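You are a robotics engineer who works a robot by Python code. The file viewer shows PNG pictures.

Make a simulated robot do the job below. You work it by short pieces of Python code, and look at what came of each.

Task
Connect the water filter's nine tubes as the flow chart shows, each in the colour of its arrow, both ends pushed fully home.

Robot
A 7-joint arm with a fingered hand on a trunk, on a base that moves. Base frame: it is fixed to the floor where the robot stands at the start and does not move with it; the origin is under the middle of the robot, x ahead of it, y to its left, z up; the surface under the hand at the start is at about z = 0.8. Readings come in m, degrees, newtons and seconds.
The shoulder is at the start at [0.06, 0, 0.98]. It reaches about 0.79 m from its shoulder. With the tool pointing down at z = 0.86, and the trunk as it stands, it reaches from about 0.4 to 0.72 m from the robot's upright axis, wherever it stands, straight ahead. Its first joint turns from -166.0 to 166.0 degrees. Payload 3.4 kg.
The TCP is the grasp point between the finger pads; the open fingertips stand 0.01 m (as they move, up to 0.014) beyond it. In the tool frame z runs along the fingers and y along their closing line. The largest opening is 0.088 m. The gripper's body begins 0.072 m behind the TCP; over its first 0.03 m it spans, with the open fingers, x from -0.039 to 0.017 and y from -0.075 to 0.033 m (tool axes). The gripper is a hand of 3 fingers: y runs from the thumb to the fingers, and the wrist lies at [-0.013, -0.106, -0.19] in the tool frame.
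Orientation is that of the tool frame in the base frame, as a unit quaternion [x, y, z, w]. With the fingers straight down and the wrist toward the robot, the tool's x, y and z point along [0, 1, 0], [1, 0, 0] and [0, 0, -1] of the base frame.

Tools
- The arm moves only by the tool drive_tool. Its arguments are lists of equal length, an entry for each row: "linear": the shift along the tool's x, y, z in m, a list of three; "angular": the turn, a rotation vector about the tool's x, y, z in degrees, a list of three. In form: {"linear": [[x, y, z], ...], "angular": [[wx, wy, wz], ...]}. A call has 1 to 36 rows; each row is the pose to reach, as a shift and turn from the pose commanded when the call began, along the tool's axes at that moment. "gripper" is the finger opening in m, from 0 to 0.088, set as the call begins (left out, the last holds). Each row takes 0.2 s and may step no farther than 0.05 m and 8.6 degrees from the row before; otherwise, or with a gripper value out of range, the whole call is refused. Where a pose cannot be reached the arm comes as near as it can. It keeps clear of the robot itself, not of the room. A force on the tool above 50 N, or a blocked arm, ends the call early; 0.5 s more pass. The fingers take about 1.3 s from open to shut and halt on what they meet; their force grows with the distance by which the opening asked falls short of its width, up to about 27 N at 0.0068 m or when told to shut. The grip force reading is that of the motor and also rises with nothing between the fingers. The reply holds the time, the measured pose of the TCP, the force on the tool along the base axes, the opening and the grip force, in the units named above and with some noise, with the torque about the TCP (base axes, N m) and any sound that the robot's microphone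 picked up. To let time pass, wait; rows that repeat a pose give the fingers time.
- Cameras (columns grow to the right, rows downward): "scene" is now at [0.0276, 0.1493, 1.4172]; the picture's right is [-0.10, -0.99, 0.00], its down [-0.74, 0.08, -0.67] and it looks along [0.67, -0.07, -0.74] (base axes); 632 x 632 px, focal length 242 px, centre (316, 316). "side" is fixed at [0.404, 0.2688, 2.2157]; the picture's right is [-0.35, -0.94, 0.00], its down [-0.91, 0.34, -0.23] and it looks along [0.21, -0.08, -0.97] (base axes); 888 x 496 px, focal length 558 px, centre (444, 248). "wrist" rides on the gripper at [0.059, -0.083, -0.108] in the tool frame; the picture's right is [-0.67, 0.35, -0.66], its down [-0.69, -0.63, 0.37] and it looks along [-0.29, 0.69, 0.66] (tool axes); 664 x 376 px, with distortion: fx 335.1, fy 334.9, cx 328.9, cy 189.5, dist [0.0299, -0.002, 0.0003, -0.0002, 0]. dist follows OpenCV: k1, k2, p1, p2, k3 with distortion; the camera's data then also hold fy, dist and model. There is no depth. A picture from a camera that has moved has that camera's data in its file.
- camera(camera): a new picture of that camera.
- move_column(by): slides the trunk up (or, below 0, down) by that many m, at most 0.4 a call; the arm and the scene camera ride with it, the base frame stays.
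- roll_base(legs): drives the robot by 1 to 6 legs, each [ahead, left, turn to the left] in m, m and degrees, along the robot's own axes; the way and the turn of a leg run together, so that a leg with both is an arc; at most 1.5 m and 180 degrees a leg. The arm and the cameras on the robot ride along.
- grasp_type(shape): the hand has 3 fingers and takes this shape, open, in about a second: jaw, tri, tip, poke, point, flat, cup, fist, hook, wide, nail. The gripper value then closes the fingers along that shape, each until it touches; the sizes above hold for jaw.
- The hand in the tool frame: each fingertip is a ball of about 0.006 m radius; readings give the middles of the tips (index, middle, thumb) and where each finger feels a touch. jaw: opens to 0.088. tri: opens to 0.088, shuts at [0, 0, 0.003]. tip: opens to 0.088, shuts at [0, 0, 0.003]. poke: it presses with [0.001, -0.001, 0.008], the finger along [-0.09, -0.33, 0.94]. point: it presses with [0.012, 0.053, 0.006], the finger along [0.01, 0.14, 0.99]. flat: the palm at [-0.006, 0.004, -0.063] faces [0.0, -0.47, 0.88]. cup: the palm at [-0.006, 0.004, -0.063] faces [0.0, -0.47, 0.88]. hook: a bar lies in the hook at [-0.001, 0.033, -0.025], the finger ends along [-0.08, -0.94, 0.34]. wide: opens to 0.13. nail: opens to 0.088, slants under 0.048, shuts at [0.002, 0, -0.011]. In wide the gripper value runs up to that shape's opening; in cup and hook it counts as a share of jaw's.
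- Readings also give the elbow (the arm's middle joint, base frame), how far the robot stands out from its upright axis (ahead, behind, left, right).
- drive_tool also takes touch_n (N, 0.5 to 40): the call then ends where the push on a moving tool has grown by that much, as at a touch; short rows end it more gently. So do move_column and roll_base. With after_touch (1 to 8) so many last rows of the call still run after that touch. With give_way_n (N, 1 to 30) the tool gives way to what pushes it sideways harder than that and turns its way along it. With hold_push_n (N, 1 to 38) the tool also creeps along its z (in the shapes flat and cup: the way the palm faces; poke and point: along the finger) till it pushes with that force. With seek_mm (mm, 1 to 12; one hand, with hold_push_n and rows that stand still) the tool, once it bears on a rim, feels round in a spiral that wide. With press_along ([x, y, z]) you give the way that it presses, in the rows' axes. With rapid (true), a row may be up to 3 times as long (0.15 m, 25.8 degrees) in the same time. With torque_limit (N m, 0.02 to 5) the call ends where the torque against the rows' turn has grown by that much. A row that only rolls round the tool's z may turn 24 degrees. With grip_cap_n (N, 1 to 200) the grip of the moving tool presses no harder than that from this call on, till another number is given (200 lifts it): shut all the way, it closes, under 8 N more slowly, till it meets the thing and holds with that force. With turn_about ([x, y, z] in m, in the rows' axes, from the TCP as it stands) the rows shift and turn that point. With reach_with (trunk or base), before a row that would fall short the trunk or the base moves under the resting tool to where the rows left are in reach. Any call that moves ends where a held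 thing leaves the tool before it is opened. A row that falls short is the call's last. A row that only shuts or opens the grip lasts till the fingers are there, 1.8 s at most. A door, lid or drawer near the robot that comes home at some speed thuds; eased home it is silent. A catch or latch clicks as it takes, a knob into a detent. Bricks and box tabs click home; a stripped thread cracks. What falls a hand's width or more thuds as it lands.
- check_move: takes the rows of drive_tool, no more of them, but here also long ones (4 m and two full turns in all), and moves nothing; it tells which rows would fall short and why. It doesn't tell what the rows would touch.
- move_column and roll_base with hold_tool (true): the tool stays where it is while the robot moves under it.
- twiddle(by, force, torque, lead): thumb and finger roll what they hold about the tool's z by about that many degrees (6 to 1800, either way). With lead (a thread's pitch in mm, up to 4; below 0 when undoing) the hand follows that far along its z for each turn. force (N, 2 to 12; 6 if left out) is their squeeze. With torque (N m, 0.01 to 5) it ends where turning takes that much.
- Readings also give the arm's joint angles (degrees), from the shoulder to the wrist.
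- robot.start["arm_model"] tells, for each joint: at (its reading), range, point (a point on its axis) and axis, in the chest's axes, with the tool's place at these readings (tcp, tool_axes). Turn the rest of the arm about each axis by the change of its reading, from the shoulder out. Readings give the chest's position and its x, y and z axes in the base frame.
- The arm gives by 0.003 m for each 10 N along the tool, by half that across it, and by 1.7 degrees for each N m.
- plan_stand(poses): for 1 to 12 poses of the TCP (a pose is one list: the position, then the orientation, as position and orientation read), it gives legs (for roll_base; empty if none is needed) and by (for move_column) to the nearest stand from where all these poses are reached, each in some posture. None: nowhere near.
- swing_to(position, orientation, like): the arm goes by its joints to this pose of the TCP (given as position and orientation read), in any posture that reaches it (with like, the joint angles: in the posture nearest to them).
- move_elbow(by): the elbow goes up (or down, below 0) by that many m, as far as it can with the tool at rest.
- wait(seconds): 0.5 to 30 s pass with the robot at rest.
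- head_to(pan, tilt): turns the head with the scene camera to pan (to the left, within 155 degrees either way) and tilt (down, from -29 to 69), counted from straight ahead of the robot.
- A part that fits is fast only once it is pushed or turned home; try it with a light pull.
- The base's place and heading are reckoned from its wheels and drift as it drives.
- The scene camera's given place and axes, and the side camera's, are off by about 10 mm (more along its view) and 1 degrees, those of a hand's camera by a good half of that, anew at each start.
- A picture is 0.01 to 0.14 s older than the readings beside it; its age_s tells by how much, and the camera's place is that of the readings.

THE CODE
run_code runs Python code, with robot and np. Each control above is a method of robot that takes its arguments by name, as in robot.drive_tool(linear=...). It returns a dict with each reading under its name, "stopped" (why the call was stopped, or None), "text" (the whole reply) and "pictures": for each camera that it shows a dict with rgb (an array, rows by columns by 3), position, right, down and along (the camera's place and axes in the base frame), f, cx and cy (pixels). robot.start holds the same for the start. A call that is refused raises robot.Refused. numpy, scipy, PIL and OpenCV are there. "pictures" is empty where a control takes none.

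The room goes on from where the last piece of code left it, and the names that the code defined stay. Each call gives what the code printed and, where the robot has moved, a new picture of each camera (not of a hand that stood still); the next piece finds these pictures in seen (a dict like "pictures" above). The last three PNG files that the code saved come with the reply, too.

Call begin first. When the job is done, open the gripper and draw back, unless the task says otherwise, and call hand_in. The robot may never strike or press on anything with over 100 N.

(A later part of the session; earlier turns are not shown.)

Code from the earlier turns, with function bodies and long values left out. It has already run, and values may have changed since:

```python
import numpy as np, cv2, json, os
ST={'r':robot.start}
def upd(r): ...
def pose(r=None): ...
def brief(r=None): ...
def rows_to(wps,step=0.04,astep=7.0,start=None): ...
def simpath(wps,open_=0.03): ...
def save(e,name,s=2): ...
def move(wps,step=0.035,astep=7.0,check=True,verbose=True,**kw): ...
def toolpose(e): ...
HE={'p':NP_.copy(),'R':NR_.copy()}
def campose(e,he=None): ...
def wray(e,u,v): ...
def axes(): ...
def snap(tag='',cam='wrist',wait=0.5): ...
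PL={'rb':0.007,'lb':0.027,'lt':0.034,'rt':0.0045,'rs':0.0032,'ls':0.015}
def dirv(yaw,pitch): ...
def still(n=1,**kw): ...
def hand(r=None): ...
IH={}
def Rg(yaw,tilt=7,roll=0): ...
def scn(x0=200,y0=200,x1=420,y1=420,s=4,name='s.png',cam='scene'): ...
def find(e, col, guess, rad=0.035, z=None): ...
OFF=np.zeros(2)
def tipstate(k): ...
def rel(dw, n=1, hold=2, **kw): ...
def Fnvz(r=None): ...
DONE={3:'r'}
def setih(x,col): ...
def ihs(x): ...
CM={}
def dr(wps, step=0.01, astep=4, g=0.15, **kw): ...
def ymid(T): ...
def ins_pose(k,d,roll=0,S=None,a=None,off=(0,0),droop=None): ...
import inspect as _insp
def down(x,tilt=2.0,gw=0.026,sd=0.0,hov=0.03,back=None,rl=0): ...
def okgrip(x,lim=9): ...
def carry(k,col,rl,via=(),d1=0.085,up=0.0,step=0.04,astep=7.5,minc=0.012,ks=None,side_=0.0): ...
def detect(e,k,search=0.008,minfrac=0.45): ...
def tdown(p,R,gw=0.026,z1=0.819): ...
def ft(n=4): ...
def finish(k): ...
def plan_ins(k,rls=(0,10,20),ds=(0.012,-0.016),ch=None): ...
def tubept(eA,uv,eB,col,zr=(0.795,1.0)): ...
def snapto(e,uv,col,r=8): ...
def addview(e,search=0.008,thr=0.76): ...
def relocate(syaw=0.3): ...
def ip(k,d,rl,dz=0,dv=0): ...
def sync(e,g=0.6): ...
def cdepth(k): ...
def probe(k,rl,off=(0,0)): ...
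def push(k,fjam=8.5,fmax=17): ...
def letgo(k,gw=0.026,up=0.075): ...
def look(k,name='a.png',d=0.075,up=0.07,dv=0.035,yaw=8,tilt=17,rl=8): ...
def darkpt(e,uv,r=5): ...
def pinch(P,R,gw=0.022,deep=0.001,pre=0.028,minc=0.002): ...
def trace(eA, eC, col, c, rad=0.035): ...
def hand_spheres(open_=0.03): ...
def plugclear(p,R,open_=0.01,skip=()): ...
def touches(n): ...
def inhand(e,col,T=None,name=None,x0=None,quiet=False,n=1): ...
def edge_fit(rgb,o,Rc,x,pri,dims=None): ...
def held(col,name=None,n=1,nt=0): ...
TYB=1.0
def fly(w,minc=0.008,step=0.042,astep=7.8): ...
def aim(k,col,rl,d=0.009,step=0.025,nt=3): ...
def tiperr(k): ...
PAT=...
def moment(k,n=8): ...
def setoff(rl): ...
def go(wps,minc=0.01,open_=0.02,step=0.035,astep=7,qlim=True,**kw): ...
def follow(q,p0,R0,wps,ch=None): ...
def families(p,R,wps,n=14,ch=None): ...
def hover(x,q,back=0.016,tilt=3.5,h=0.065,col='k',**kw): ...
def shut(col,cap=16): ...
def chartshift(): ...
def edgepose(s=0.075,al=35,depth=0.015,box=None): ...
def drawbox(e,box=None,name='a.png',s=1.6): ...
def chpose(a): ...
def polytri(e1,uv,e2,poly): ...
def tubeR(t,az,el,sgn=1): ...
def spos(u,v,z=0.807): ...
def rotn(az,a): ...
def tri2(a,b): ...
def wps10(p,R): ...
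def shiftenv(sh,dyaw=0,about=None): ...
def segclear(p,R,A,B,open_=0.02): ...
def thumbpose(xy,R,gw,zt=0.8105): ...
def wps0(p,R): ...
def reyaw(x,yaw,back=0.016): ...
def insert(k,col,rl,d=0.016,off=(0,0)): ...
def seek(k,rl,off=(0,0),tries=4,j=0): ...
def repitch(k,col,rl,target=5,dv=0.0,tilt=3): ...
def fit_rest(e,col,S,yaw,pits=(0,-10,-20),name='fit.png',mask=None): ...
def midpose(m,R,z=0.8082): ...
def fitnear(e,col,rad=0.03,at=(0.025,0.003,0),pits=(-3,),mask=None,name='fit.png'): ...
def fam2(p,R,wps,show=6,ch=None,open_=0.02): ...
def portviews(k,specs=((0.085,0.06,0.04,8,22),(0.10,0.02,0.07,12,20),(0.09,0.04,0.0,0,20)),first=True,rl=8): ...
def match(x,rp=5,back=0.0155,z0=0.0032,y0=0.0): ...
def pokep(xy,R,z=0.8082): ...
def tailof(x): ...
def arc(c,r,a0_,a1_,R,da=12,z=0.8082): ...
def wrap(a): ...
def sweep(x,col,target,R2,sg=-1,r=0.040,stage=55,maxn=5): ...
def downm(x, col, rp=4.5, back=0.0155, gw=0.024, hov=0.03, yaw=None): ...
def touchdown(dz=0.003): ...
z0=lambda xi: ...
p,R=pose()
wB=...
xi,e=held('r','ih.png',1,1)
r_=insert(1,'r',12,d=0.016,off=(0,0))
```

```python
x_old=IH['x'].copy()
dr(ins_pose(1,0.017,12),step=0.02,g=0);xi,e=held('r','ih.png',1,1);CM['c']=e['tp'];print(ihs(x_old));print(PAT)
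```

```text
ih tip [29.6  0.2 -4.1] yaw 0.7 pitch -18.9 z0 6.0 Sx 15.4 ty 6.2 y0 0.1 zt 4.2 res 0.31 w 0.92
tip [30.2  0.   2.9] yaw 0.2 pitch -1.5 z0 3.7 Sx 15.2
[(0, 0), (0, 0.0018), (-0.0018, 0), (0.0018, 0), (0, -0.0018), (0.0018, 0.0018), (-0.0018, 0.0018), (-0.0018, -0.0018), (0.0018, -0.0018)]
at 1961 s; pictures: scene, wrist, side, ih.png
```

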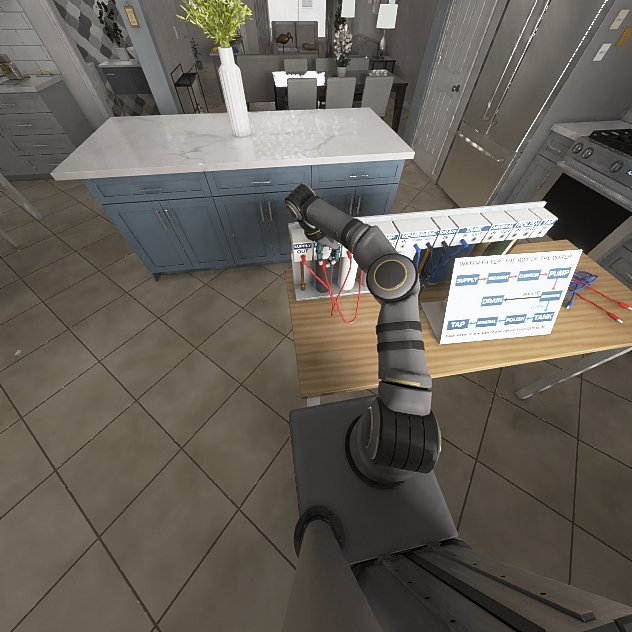

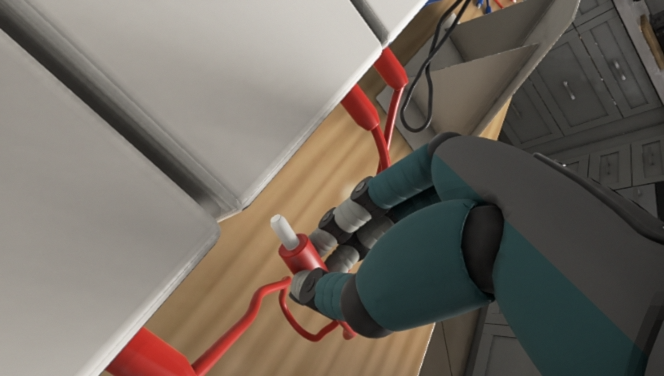

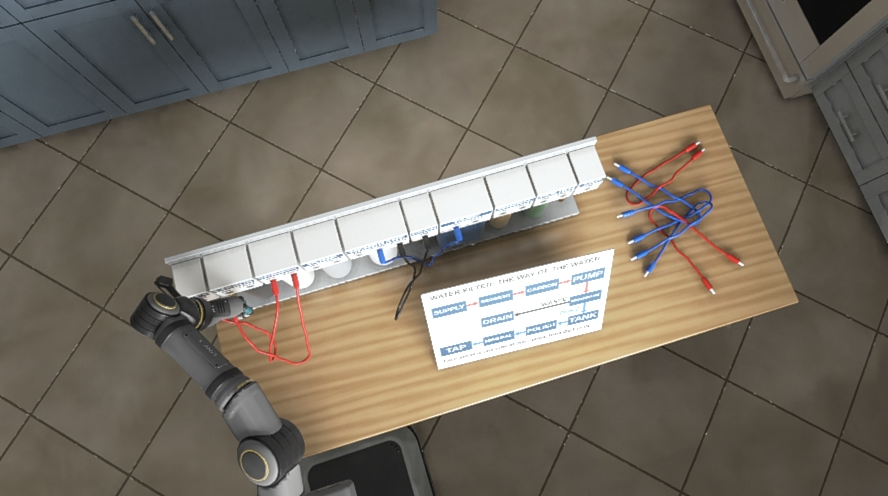

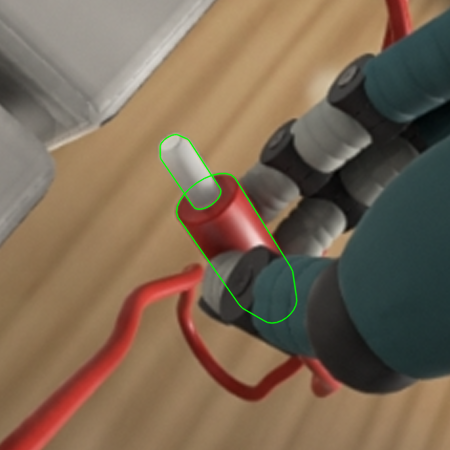

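```python
p,R=pose()
w=[(np.array([0.60,0.575,1.06]),Rg(8,0,6)),(np.array([0.53,0.52,0.96]),Rg(45,-3,0)),(np.array([0.525,0.52,0.85]),Rg(80,-10,0)),(np.array([0.525,0.525,0.8165]),Rg(90,-12,0))]
s=simpath(w,0.01);print(s)
r=move(w,step=0.048,astep=8.4,verbose=True);hand();e=snap();save(e,'a.png',2)
```

```text
({'table': 0.0105, 'unit': 0.0491, 'chart': 0.2383}, 0.0, array([  74.,   61.,   57.,  135., -146.,   44.,   86.]), 9.2)
t 1964.7 p [0.5257 0.5275 0.8245] x [ 0.025  0.979 -0.204] z [-0.004 -0.204 -0.979] F [0.1, 0.8, 3.4] w 0.0 gf 13.7 q [74.7, 60.8, 58.7, 135.9, -142.8, 45.3, 86.0] stop stopped in row 15: the held thing left the tool; the commanded pose is now the measured one
w 0.0 gf 13.7 tips [[0.005, 0.0032, 0.0029], [-0.009, 0.0045, 0.0028], [-0.001, -0.0054, 0.0031]] touch [[0.0062, 0.0025, 0.0075], None, None] stop stopped in row 15: the held thing left the tool; the commanded pose is now the measured one snd []
at 1966 s; pictures: scene, wrist, side, a.png
```

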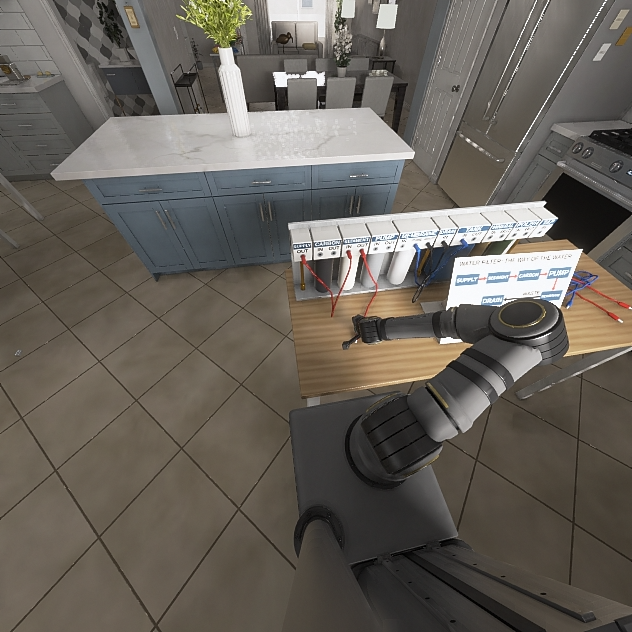

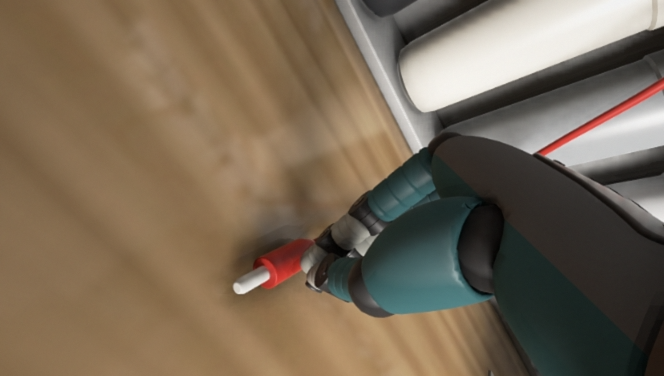

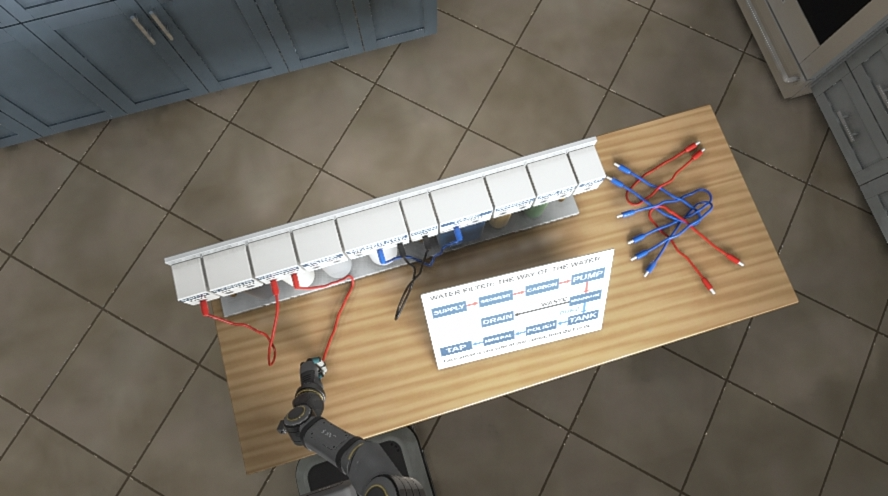

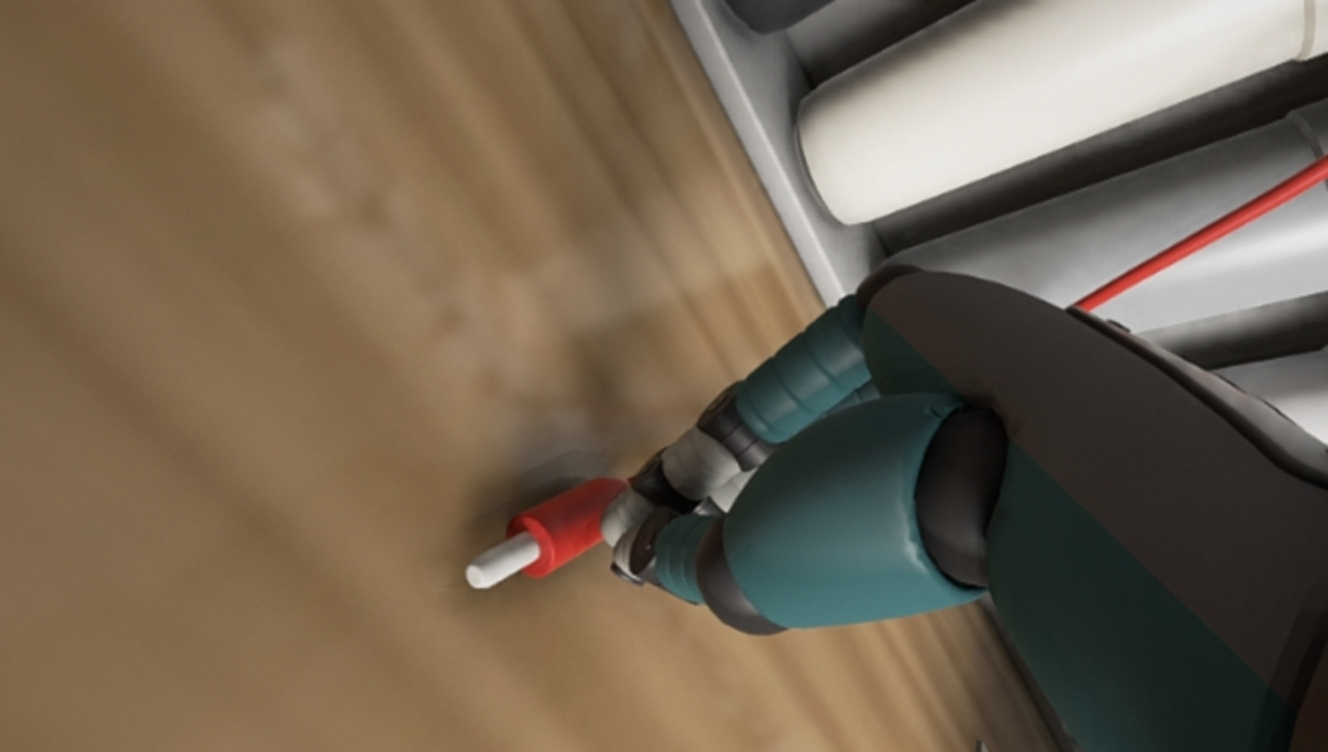

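```python
rel([0,0,0.03],2,0);move((np.array([0.52,0.525,0.862]),Rg(140,5,0)),gripper=0.024);e=snap()
b=find(e,'r',[0.51,0.545],rad=0.03);print(b);x=fit_rest(e,'r',b[1:3],b[3],pits=(-3,))
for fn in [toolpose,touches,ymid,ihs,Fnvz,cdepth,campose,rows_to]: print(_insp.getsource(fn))
```

```text
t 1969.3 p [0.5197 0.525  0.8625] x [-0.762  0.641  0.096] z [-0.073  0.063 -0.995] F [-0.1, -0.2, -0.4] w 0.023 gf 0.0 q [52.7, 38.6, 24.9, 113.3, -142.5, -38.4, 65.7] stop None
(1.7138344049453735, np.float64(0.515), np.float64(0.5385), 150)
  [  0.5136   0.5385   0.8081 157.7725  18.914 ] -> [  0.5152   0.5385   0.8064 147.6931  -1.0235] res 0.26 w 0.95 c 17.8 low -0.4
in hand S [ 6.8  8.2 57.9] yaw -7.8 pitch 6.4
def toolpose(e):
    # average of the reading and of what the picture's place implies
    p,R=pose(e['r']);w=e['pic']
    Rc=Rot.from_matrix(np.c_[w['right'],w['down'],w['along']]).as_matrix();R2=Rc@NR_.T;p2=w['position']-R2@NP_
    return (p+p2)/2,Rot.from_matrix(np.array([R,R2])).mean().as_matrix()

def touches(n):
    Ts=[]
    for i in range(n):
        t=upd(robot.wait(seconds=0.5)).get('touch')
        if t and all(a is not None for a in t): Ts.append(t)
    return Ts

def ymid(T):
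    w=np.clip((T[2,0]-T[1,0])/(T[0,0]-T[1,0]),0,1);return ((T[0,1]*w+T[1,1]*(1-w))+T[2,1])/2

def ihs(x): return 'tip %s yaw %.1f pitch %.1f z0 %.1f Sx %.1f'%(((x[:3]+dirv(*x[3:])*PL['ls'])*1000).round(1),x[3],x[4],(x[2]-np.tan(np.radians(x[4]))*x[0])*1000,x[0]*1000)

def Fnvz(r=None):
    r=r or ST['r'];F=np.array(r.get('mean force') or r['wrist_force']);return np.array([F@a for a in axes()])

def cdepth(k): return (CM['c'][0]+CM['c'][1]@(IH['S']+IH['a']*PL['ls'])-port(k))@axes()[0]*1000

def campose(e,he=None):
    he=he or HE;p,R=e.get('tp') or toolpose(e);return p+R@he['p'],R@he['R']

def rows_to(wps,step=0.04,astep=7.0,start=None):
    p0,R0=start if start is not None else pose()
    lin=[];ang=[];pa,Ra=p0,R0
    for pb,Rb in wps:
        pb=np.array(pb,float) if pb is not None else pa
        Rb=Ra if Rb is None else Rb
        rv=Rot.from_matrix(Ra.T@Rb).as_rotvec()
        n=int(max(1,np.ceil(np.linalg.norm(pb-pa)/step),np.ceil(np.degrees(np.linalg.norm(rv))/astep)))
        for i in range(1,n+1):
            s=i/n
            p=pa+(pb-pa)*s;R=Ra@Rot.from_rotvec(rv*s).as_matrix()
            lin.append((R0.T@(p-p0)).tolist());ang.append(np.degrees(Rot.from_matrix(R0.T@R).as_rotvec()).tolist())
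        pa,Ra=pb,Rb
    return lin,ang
at 1970 s; pictures: scene, wrist, side, fit.png
```

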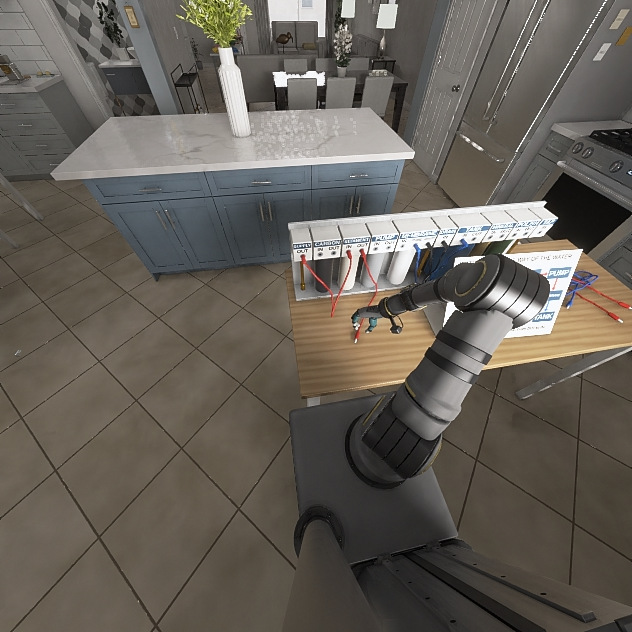

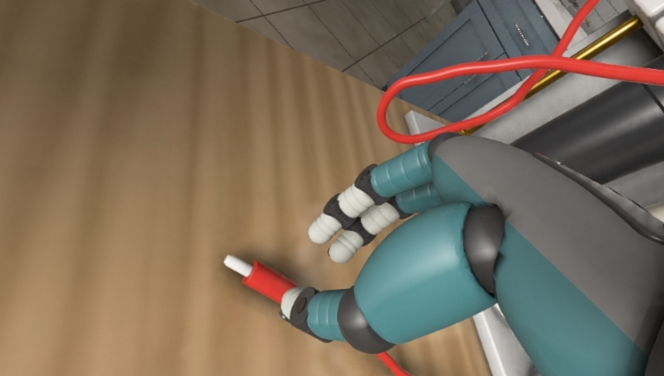

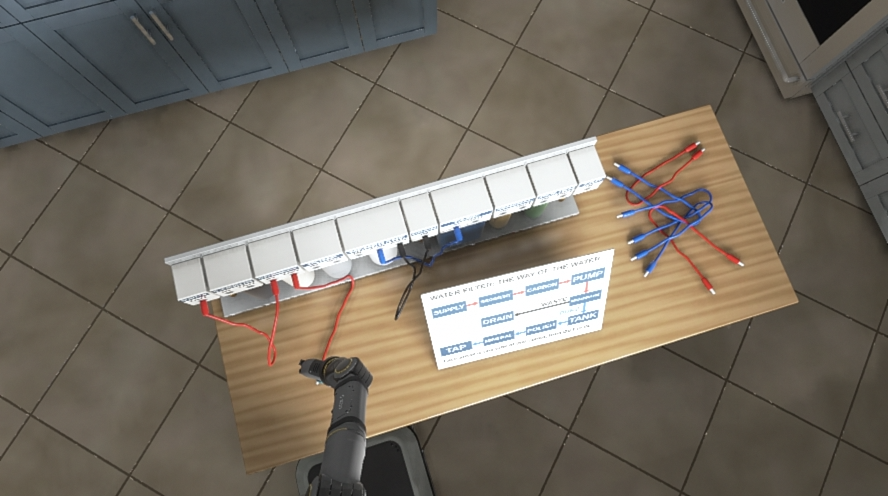

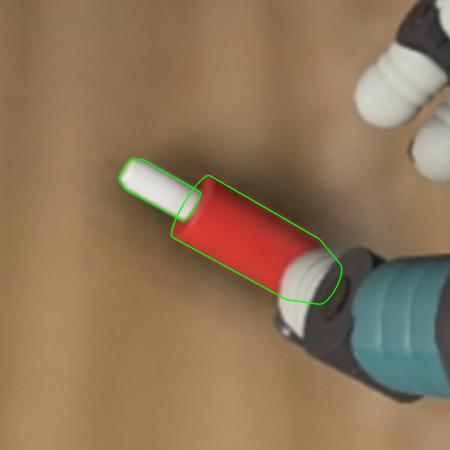

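```python
import time
HS={'h':[],'T':[]}
def noteT(r=None):
    t=(r or ST['r']).get('touch')
    if t and all(a is not None for a in t): HS['T'].append(np.array(t))
def xrate():
    h=HS['h'][-3:]
    if len(h)<2: return np.zeros(5)
    t=np.array([a[0] for a in h]);p=np.array([a[1][4] for a in h]);tz=np.array([(a[1][:3]+dirv(*a[1][3:])*PL['ls'])[2] for a in h])
    t=t-t.mean();rz=np.sum(t*tz)/(np.sum(t*t)+0.6);rp=np.degrees(rz/0.031)
    return np.array([0,0,np.radians(rp)*0.016,0,rp])
def xpred(t):
    t0,x0=HS['h'][-1];return x0+xrate()*(t-t0)
def meas(col,name=None):
    e=snap('held');noteT();t=e['r'].get('touch')
    if not t or t[2] is None or (t[0] is None and t[1] is None): print('NOT HELD',t,e['r']['width']);return None,e
    T=np.mean(HS['T'][-6:],0);T[:,2]=np.mean(HS['T'][-3:],0)[:,2];n=min(len(HS['T']),6);tt=e['r']['time']+0.15
    y0=ymid(T);ty=np.degrees(np.arctan2(T[0,1]-T[1,1],T[0,0]-T[1,0]));zt=T[:,2].mean();xt=T[:,0].mean()
    k=0.7;sy=k*np.hypot(3/np.sqrt(n),1.0)
    pri=lambda x:[(x[1]-np.tan(np.radians(x[3]))*x[0]-y0)/(0.0002*k),(x[3]-ty+TYB)/sy,(x[2]-np.tan(np.radians(x[4]))*(x[0]-xt)-zt)/(0.0015*k)]
    x0=xpred(tt) if HS['h'] else IH['x'];rgb=e['pic']['rgb']
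    x,ob,r=edge_fit(rgb,HE['p'],HE['R'],x0,pri);IH['w']=ob[2].mean();IH['res']=np.sqrt(np.mean(r**2))
    if IH['w']<0.8 or IH['res']>0.35: x=inhand(e,col,T,x0=x0,quiet=True,n=n)
    setih(x,col);HS['h'].append((tt,x));e['x']=x
    print('  t %.1f'%tt,ihs(x),'res %.2f w %.2f rate %.2f'%(IH['res'],IH['w'],xrate()[4]))
    return x,e
def hstart(x): HS['h']=[(ST['r']['time'],np.array(x))];HS['T']=[IH['T']]*2 if IH.get('T') is not None else []
def insert2(k,col,rl,d=0.015,off=(0,0),tries=5,minp=-9):
    setoff(rl);OFF[0]-=0.0002;base=np.array(off,float);N,V,Z=axes()
    pat=[(0,0),(0,-0.0016),(-0.0016,0),(0.0016,0),(0,0.0016)]
    x,e=meas(col)
    if x is None: return 'lost'
    CM['c']=e['tp']
    for i in range(tries):
        o_=base+np.array(pat[i]);setih(xpred(ST['r']['time']+1.6),col)
        r=dr(ins_pose(k,d,rl,off=o_),step=0.02,astep=6,g=0);noteT()
        if r['stopped']: return 'stopped'
        x,e=meas(col)
        if x is None: return 'lost'
        if IH['w']<0.6: print('stem not seen well');return 'unseen'
        if x[4]<minp: return 'crept'
        sync(e);xp=xpred(e['r']['time']+2.3);setih(xp,col)
        l1,a1=rows_to([ins_pose(k,0.003,rl,off=o_)],0.0042,4,start=CM['c']);ds=np.arange(0.0018,-0.0071,-0.0012)
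        l2,a2=rows_to([ins_pose(k,dd,rl,off=o_) for dd in ds],0.002,4,start=CM['c'])
        r=upd(robot.drive_tool(linear=l1+l2,angular=a1+a2,touch_n=2.5));noteT();tp1=tipstate(k)[0];f1=-Fnvz()[0]
        pt,Rt=ins_pose(k,ds[-1],rl,off=o_)
        if r['stopped']: pt=pt+N*((pose()[0]-pt)@N)
        CM['c']=(pt,Rt);dep=tp1[0]-0.25*max(f1,0)
        print('  try',i,'off',(o_*1000).round(1),'t %.1f'%r['time'],'tip',tp1.round(1),'F %.1f'%f1,'stop' if r['stopped'] else '')
        if r['stopped'] and 1.2<dep<4.0:
            dr((pt+N*0.002,Rt),step=0.001,g=0);tp1=tipstate(k)[0];f1=-Fnvz()[0];dep=tp1[0]-0.3*max(f1,0);print('    on',tp1.round(1),'F %.1f'%f1)
        if dep>3.0:
            r_=push(k);print(r_)
            if r_=='snap':
                if finish(k): DONE[k]=col;return 'done'
                return 'loose'
            return r_
        dr((CM['c'][0]-N*0.005,Rt),step=0.005,g=0)
    return 'miss'
t0=time.time();_=edge_fit(e['pic']['rgb'],*campose(e),x,lambda x:[0.]);print(time.time()-t0)
```

```text
0.07588601112365723
at 1970 s; pictures: none, as the robot has not moved
```

```python
x1=downm(x,'r',rp=10,back=0.0165,gw=0.021)
if pose()[0][2]>0.8116: touchdown(0.002)
xi=shut('r');hand();print(okgrip(xi),z0(xi))
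```

```text
down z 0.8109 q [42.2, 51.4, 15.9, 100.4, -144.2, -45.3, 63.1] touch [None, [-0.0128, 0.0153, 0.009], None]
  [  0.5148   0.5391   0.8072 155.934   10.4819] -> [  0.5154   0.5393   0.8063 147.5135  -1.0897] res 0.26 w 0.96 c 15.2 low -0.4
in hand S [16.6  1.4  7.8] yaw 0.3 pitch 11.0
  ih tip [31.3  2.3 10.2] yaw 2.5 pitch 10.4 z0 4.5 Sx 16.6 ty 0.1 y0 0.8 zt 3.6 res 0.15 w 0.95
w 0.0097 gf 15.8 tips [[0.0041, 0.0114, 0.0031], [-0.0104, 0.0116, 0.003], [0.0002, -0.0099, 0.0014]] touch [[0.0042, 0.0076, 0.0041], [-0.0107, 0.0078, 0.0046], [-0.0002, -0.0059, 0.0026]] stop None snd []
True 4.486185322016201
at 1976 s; pictures: scene, wrist, side, fit.png, ih.png
```

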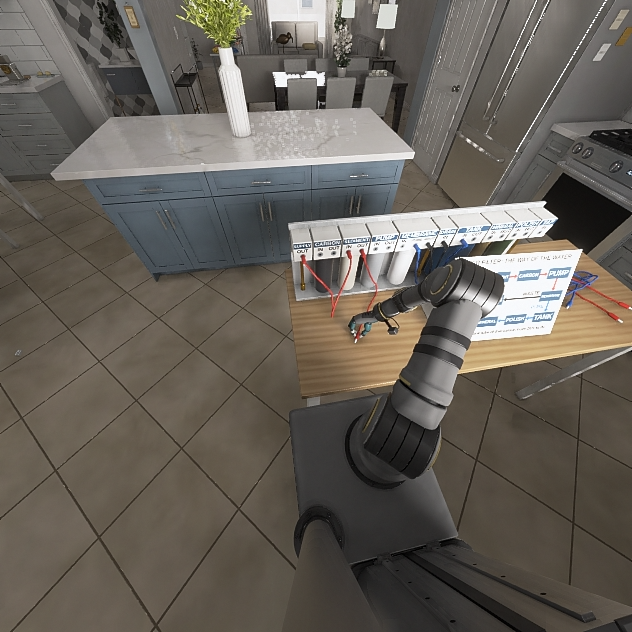

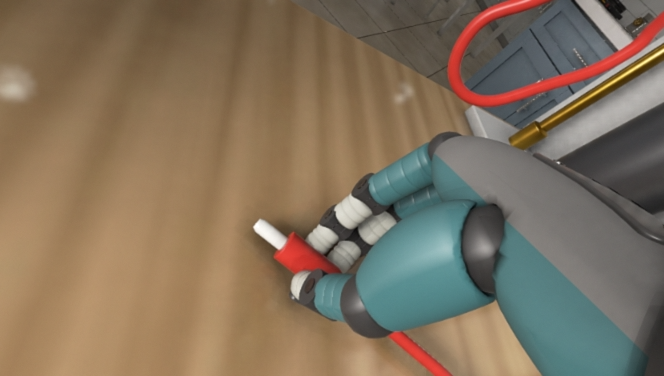

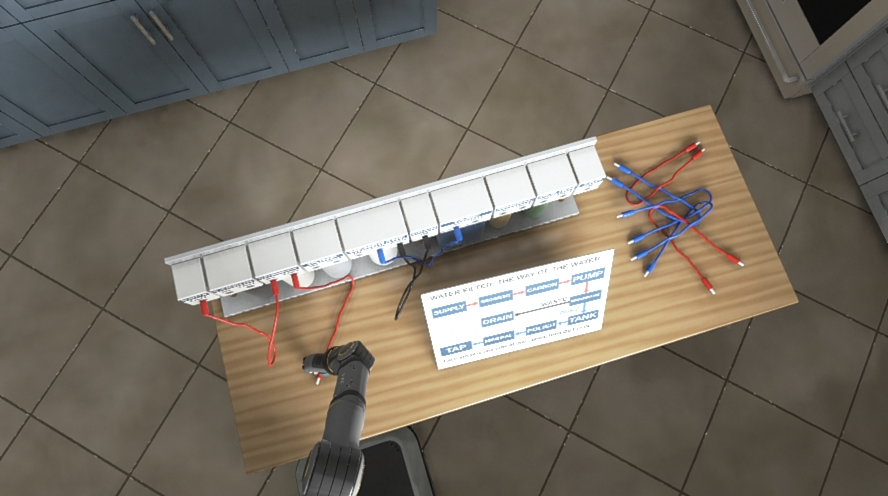

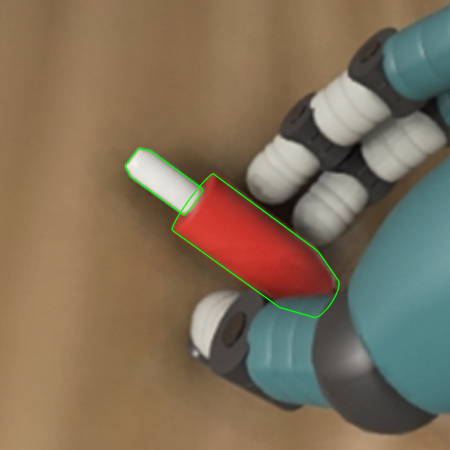

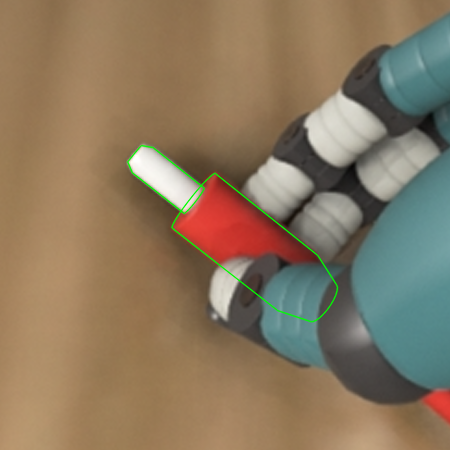

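```python
hstart(xi);p,R=pose();setoff(12)
xa=xi+np.array([0,0,-0.0013,0,-4.5]);setih(xa,'r')
wB=[(p+[0,0.002,0.012],R),(np.array([0.525,0.535,0.84]),Rg(80,5,0)),(np.array([0.53,0.53,0.95]),Rg(45,5,0)),(np.array([0.57,0.56,1.07]),Rg(10,5,6)),ip(1,0.05,12,0.025,-0.01),ip(1,0.02,12)]
s=simpath(wB,0.01);print(s);assert s[1]<0.002
r=move(wB,step=0.046,astep=8.2,verbose=False);assert not r['stopped'],r['stopped']
r_=insert2(1,'r',12);print(r_)
```

```text
({'table': 0.0158, 'unit': 0.0394, 'chart': 0.1152}, 0.0002, array([ 29.,  66.,  82.,  71., -88., 102., 128.]), 7.6)
NOT HELD None 0.0
lost
at 1983 s; pictures: scene, wrist, side
```

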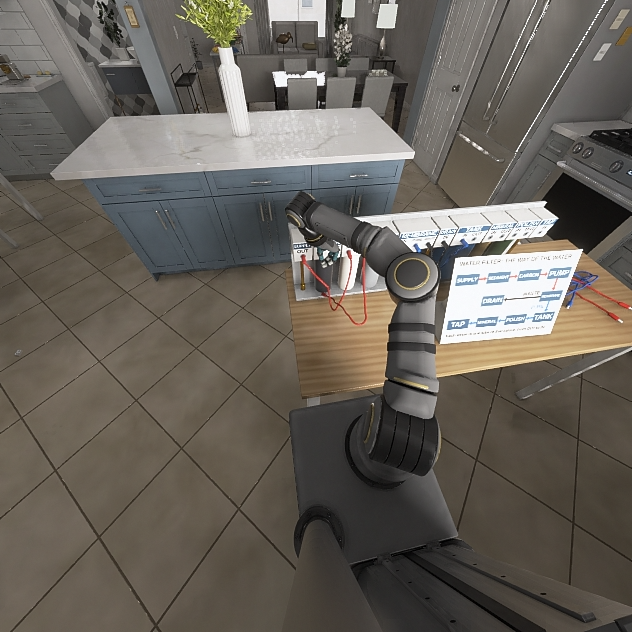

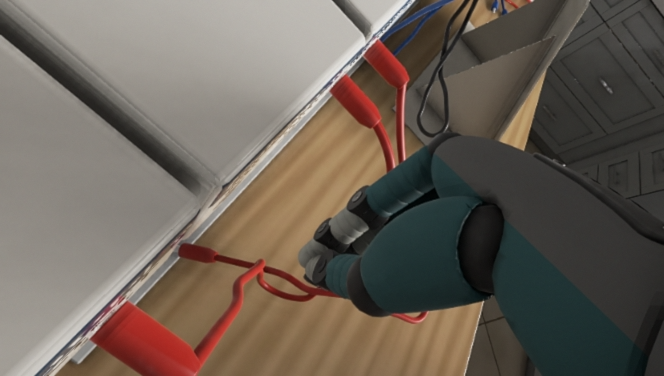

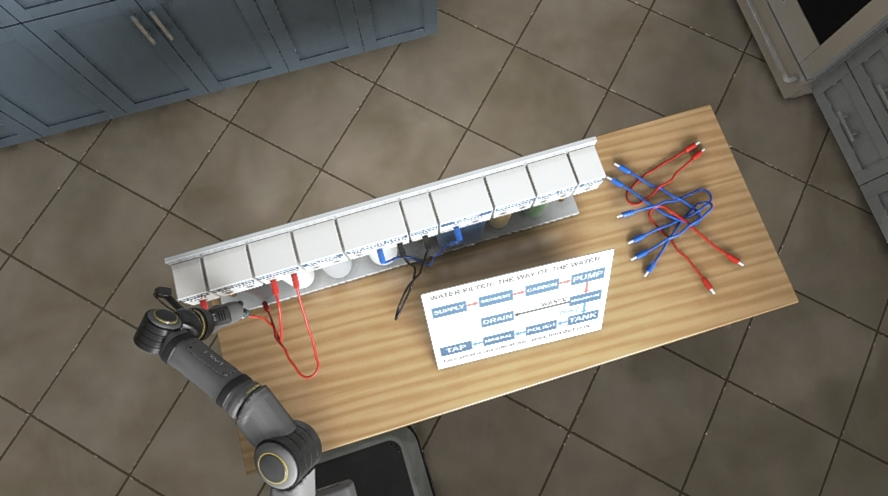

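```python
p,R=pose()
go([(p+[-0.04,0,0.05],R),(np.array([0.53,0.52,1.05]),Rg(15,15,0))],qlim=False,gripper=0.024);e1=snap()
go([(np.array([0.49,0.46,0.97]),Rg(45,15,0))],qlim=False);e2=snap();brief()
save(e1,'a.png',2);save(e2,'b.png',2);es=scn(270,220,430,380,6,'s.png')
```

```text
t 1987.4 p [0.4905 0.4603 0.9689] x [0.683 0.685 0.255] z [ 0.182  0.178 -0.967] F [0.3, 0.2, 0.2] w 0.0218 gf 0.1 q [116.5, 60.7, 96.7, 143.3, -105.6, 49.2, 92.5] stop None
at 1987 s; pictures: scene, wrist, side, a.png, b.png, s.png
```

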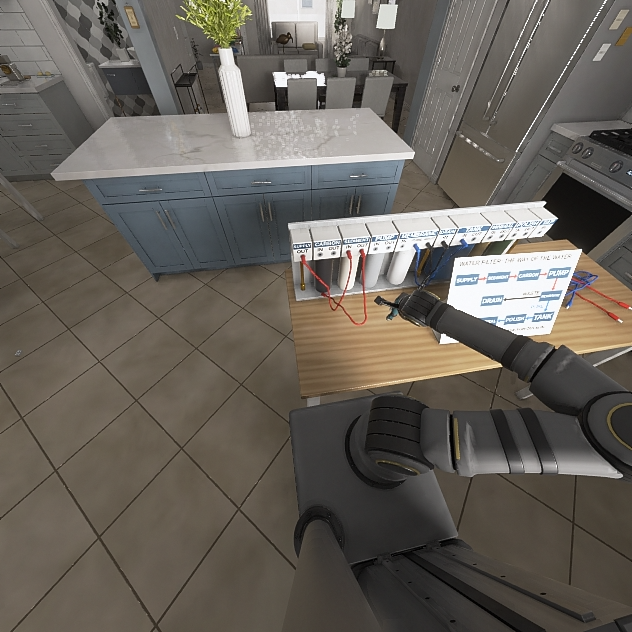

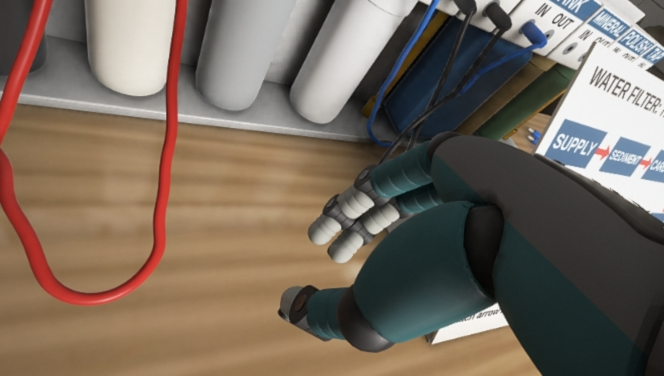

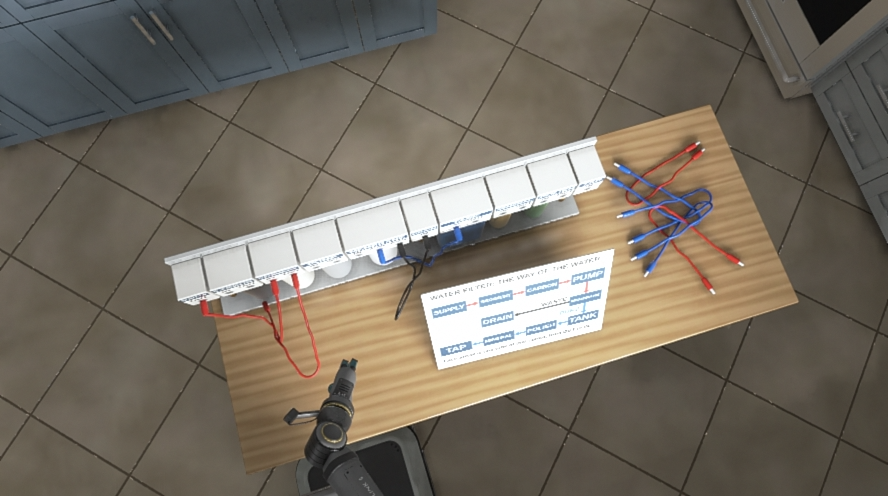

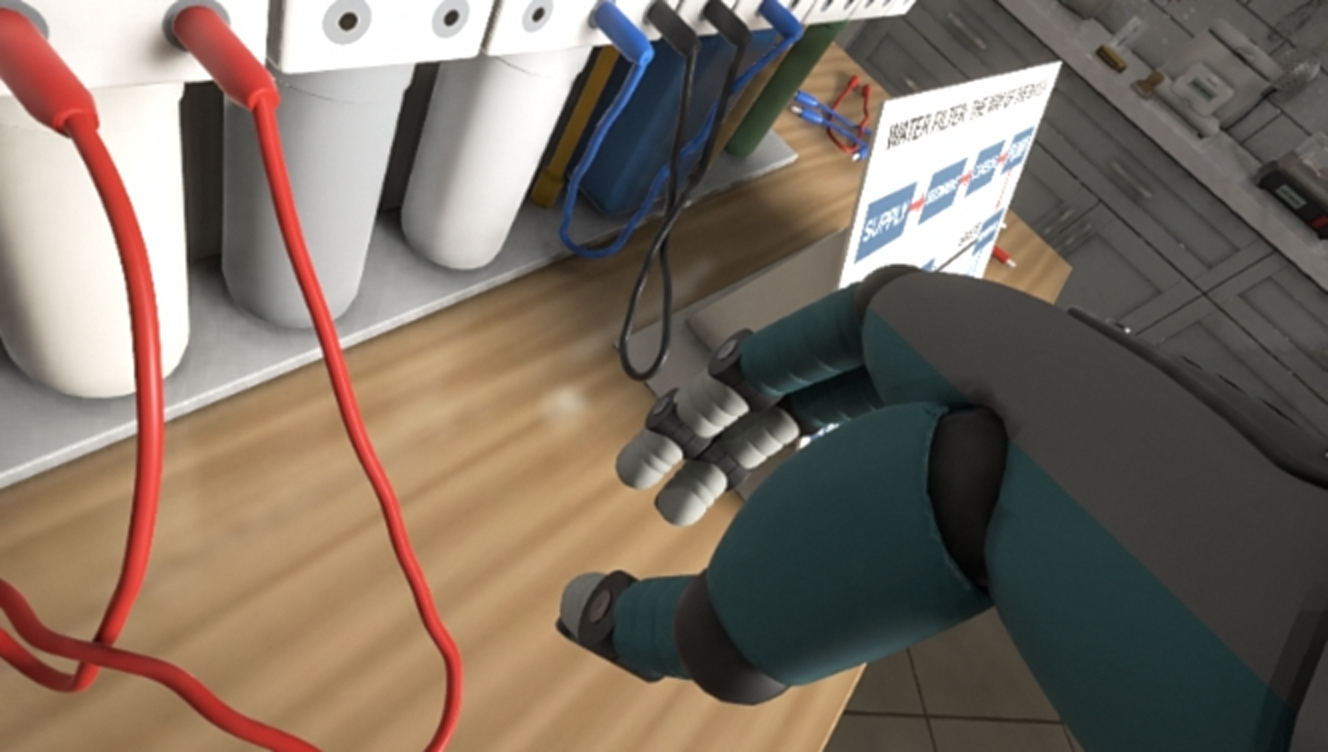

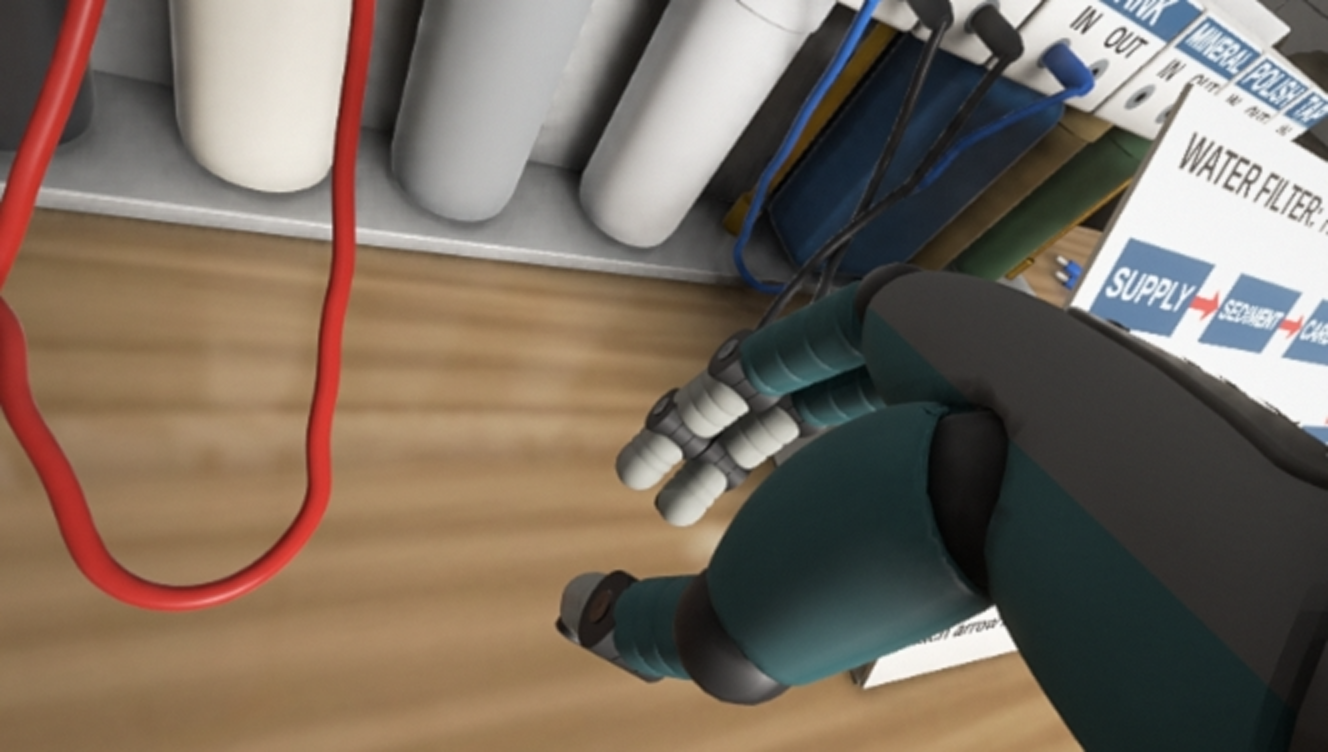

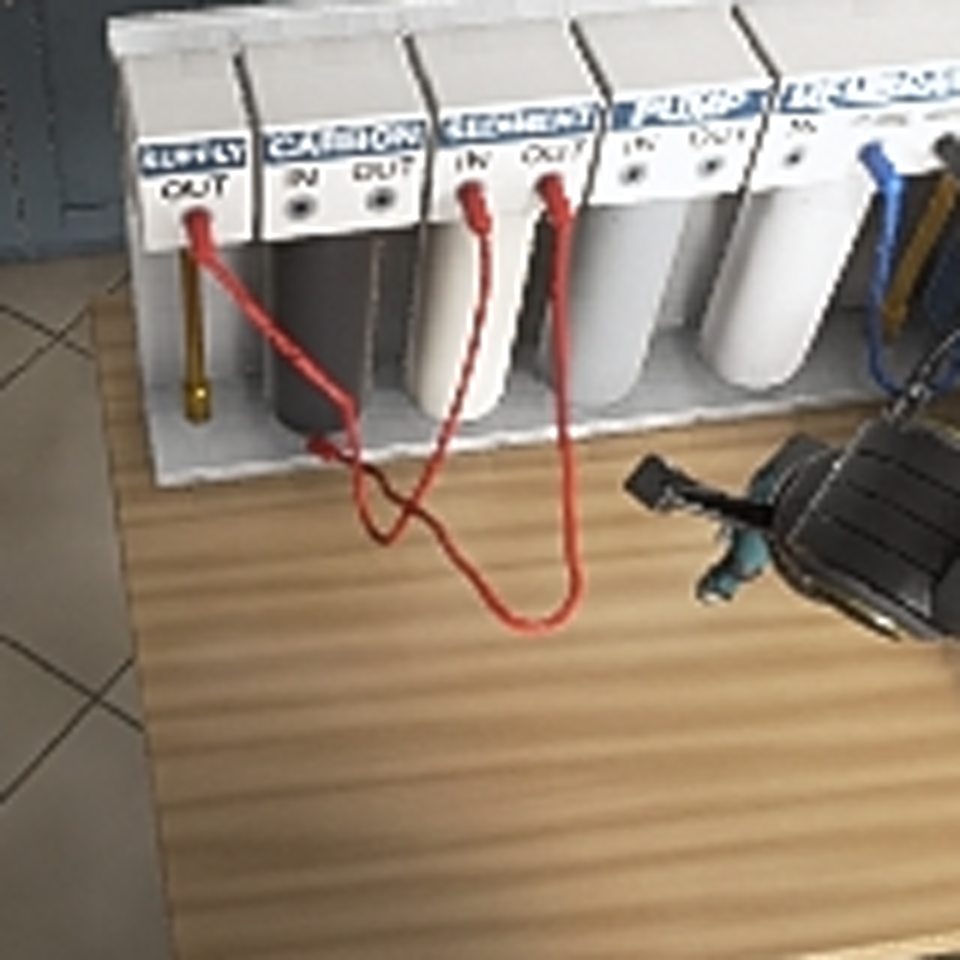

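```python
poly=[(0,148),(6,165),(8,200),(30,245),(45,285),(85,303),(125,292),(158,258),(163,180),(175,60),(182,0)]
for uv in [(48,326),(85,337),(120,361),(160,376),(227,340),(190,240),(150,130)]: print(uv,polytri(e1,uv,e2,poly[:6] if uv[0]<165 and uv[1]>300 else poly[6:]))
pic=robot.camera(camera='scene')['pictures']['scene'];ps=robot.camera(camera='side')['pictures']['side']
def ray(pic,u,v):
    d=np.array(pic['along'])+np.array(pic['right'])*(u-pic['cx'])/pic['f']+np.array(pic['down'])*(v-pic['cy'])/pic['f'];return np.array(pic['position']),d/np.linalg.norm(d)
def tri2(r1,r2):
    A=np.c_[r1[1],-r2[1]];s=np.linalg.lstsq(A,r2[0]-r1[0],rcond=None)[0];a=r1[0]+s[0]*r1[1];b=r2[0]+s[1]*r2[1];return a.round(4),round(1000*np.linalg.norm(a-b),1)
print('cross',tri2(wray(e1,50,326),ray(pic,270+412/6,220+507/6)),'Btip',tri2(wray(e1,37,343),ray(pic,270+387/6,220+540/6)),'bend',tri2(wray(e2,88,301),ray(pic,270+535/6,220+628/6)))
```

```text
(48, 326) (array([0.6291, 0.581 , 0.8547]), np.float64(0.0))
(85, 337) (array([0.5985, 0.5735, 0.8918]), np.float64(0.1))
(120, 361) (array([0.5701, 0.5697, 0.9049]), np.float64(0.0))
(160, 376) (array([0.5456, 0.5621, 0.9209]), np.float64(0.0))
(227, 340) (array([0.5317, 0.513 , 0.8946]), np.float64(0.2))
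(190, 240) (array([0.6009, 0.5015, 0.9395]), np.float64(0.5))
(150, 130) (array([0.6767, 0.481 , 0.968 ]), np.float64(9.0))
cross (array([0.6273, 0.5805, 0.8583]), np.float64(3.4)) Btip (array([0.6325, 0.5896, 0.8205]), np.float64(1.1)) bend (array([0.5243, 0.5416, 0.8747]), np.float64(5.7))
at 1987 s; pictures: none, as the robot has not moved
```

```python
upd(robot.grasp_type(shape='tip'));still(4,gripper=0.026);hand()
go([(np.array([0.53,0.52,1.02]),Rg(30,12,0)),(np.array([0.56,0.555,0.975]),Rg(25,5,0))],qlim=False);e1=snap();brief()
go([(np.array([0.545,0.60,0.965]),Rg(5,10,0))],qlim=False);e2=snap();brief()
save(e1,'a.png',2);save(e2,'b.png',2)
```

```text
w 0.0243 gf 0.1 tips [[-0.0004, 0.0184, 0.003], [-0.0075, -0.0032, -0.0378], [0.0001, -0.0199, 0.0022]] touch None stop None snd []
t 1992.9 p [0.5616 0.5562 0.9745] x [0.904 0.418 0.09 ] z [ 0.082  0.038 -0.996] F [0.4, 0.2, -0.7] w 0.0243 gf 0.0 q [65.9, 45.7, 83.6, 124.3, -90.8, 75.4, 125.2] stop None
t 1994.6 p [0.5428 0.5966 0.9637] x [0.981 0.087 0.173] z [ 0.173  0.012 -0.985] F [-0.6, 0.0, -0.4] w 0.0243 gf 0.0 q [51.5, 44.5, 78.2, 123.0, -83.1, 85.0, 151.8] stop None
at 1995 s; pictures: scene, wrist, side, a.png, b.png
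```

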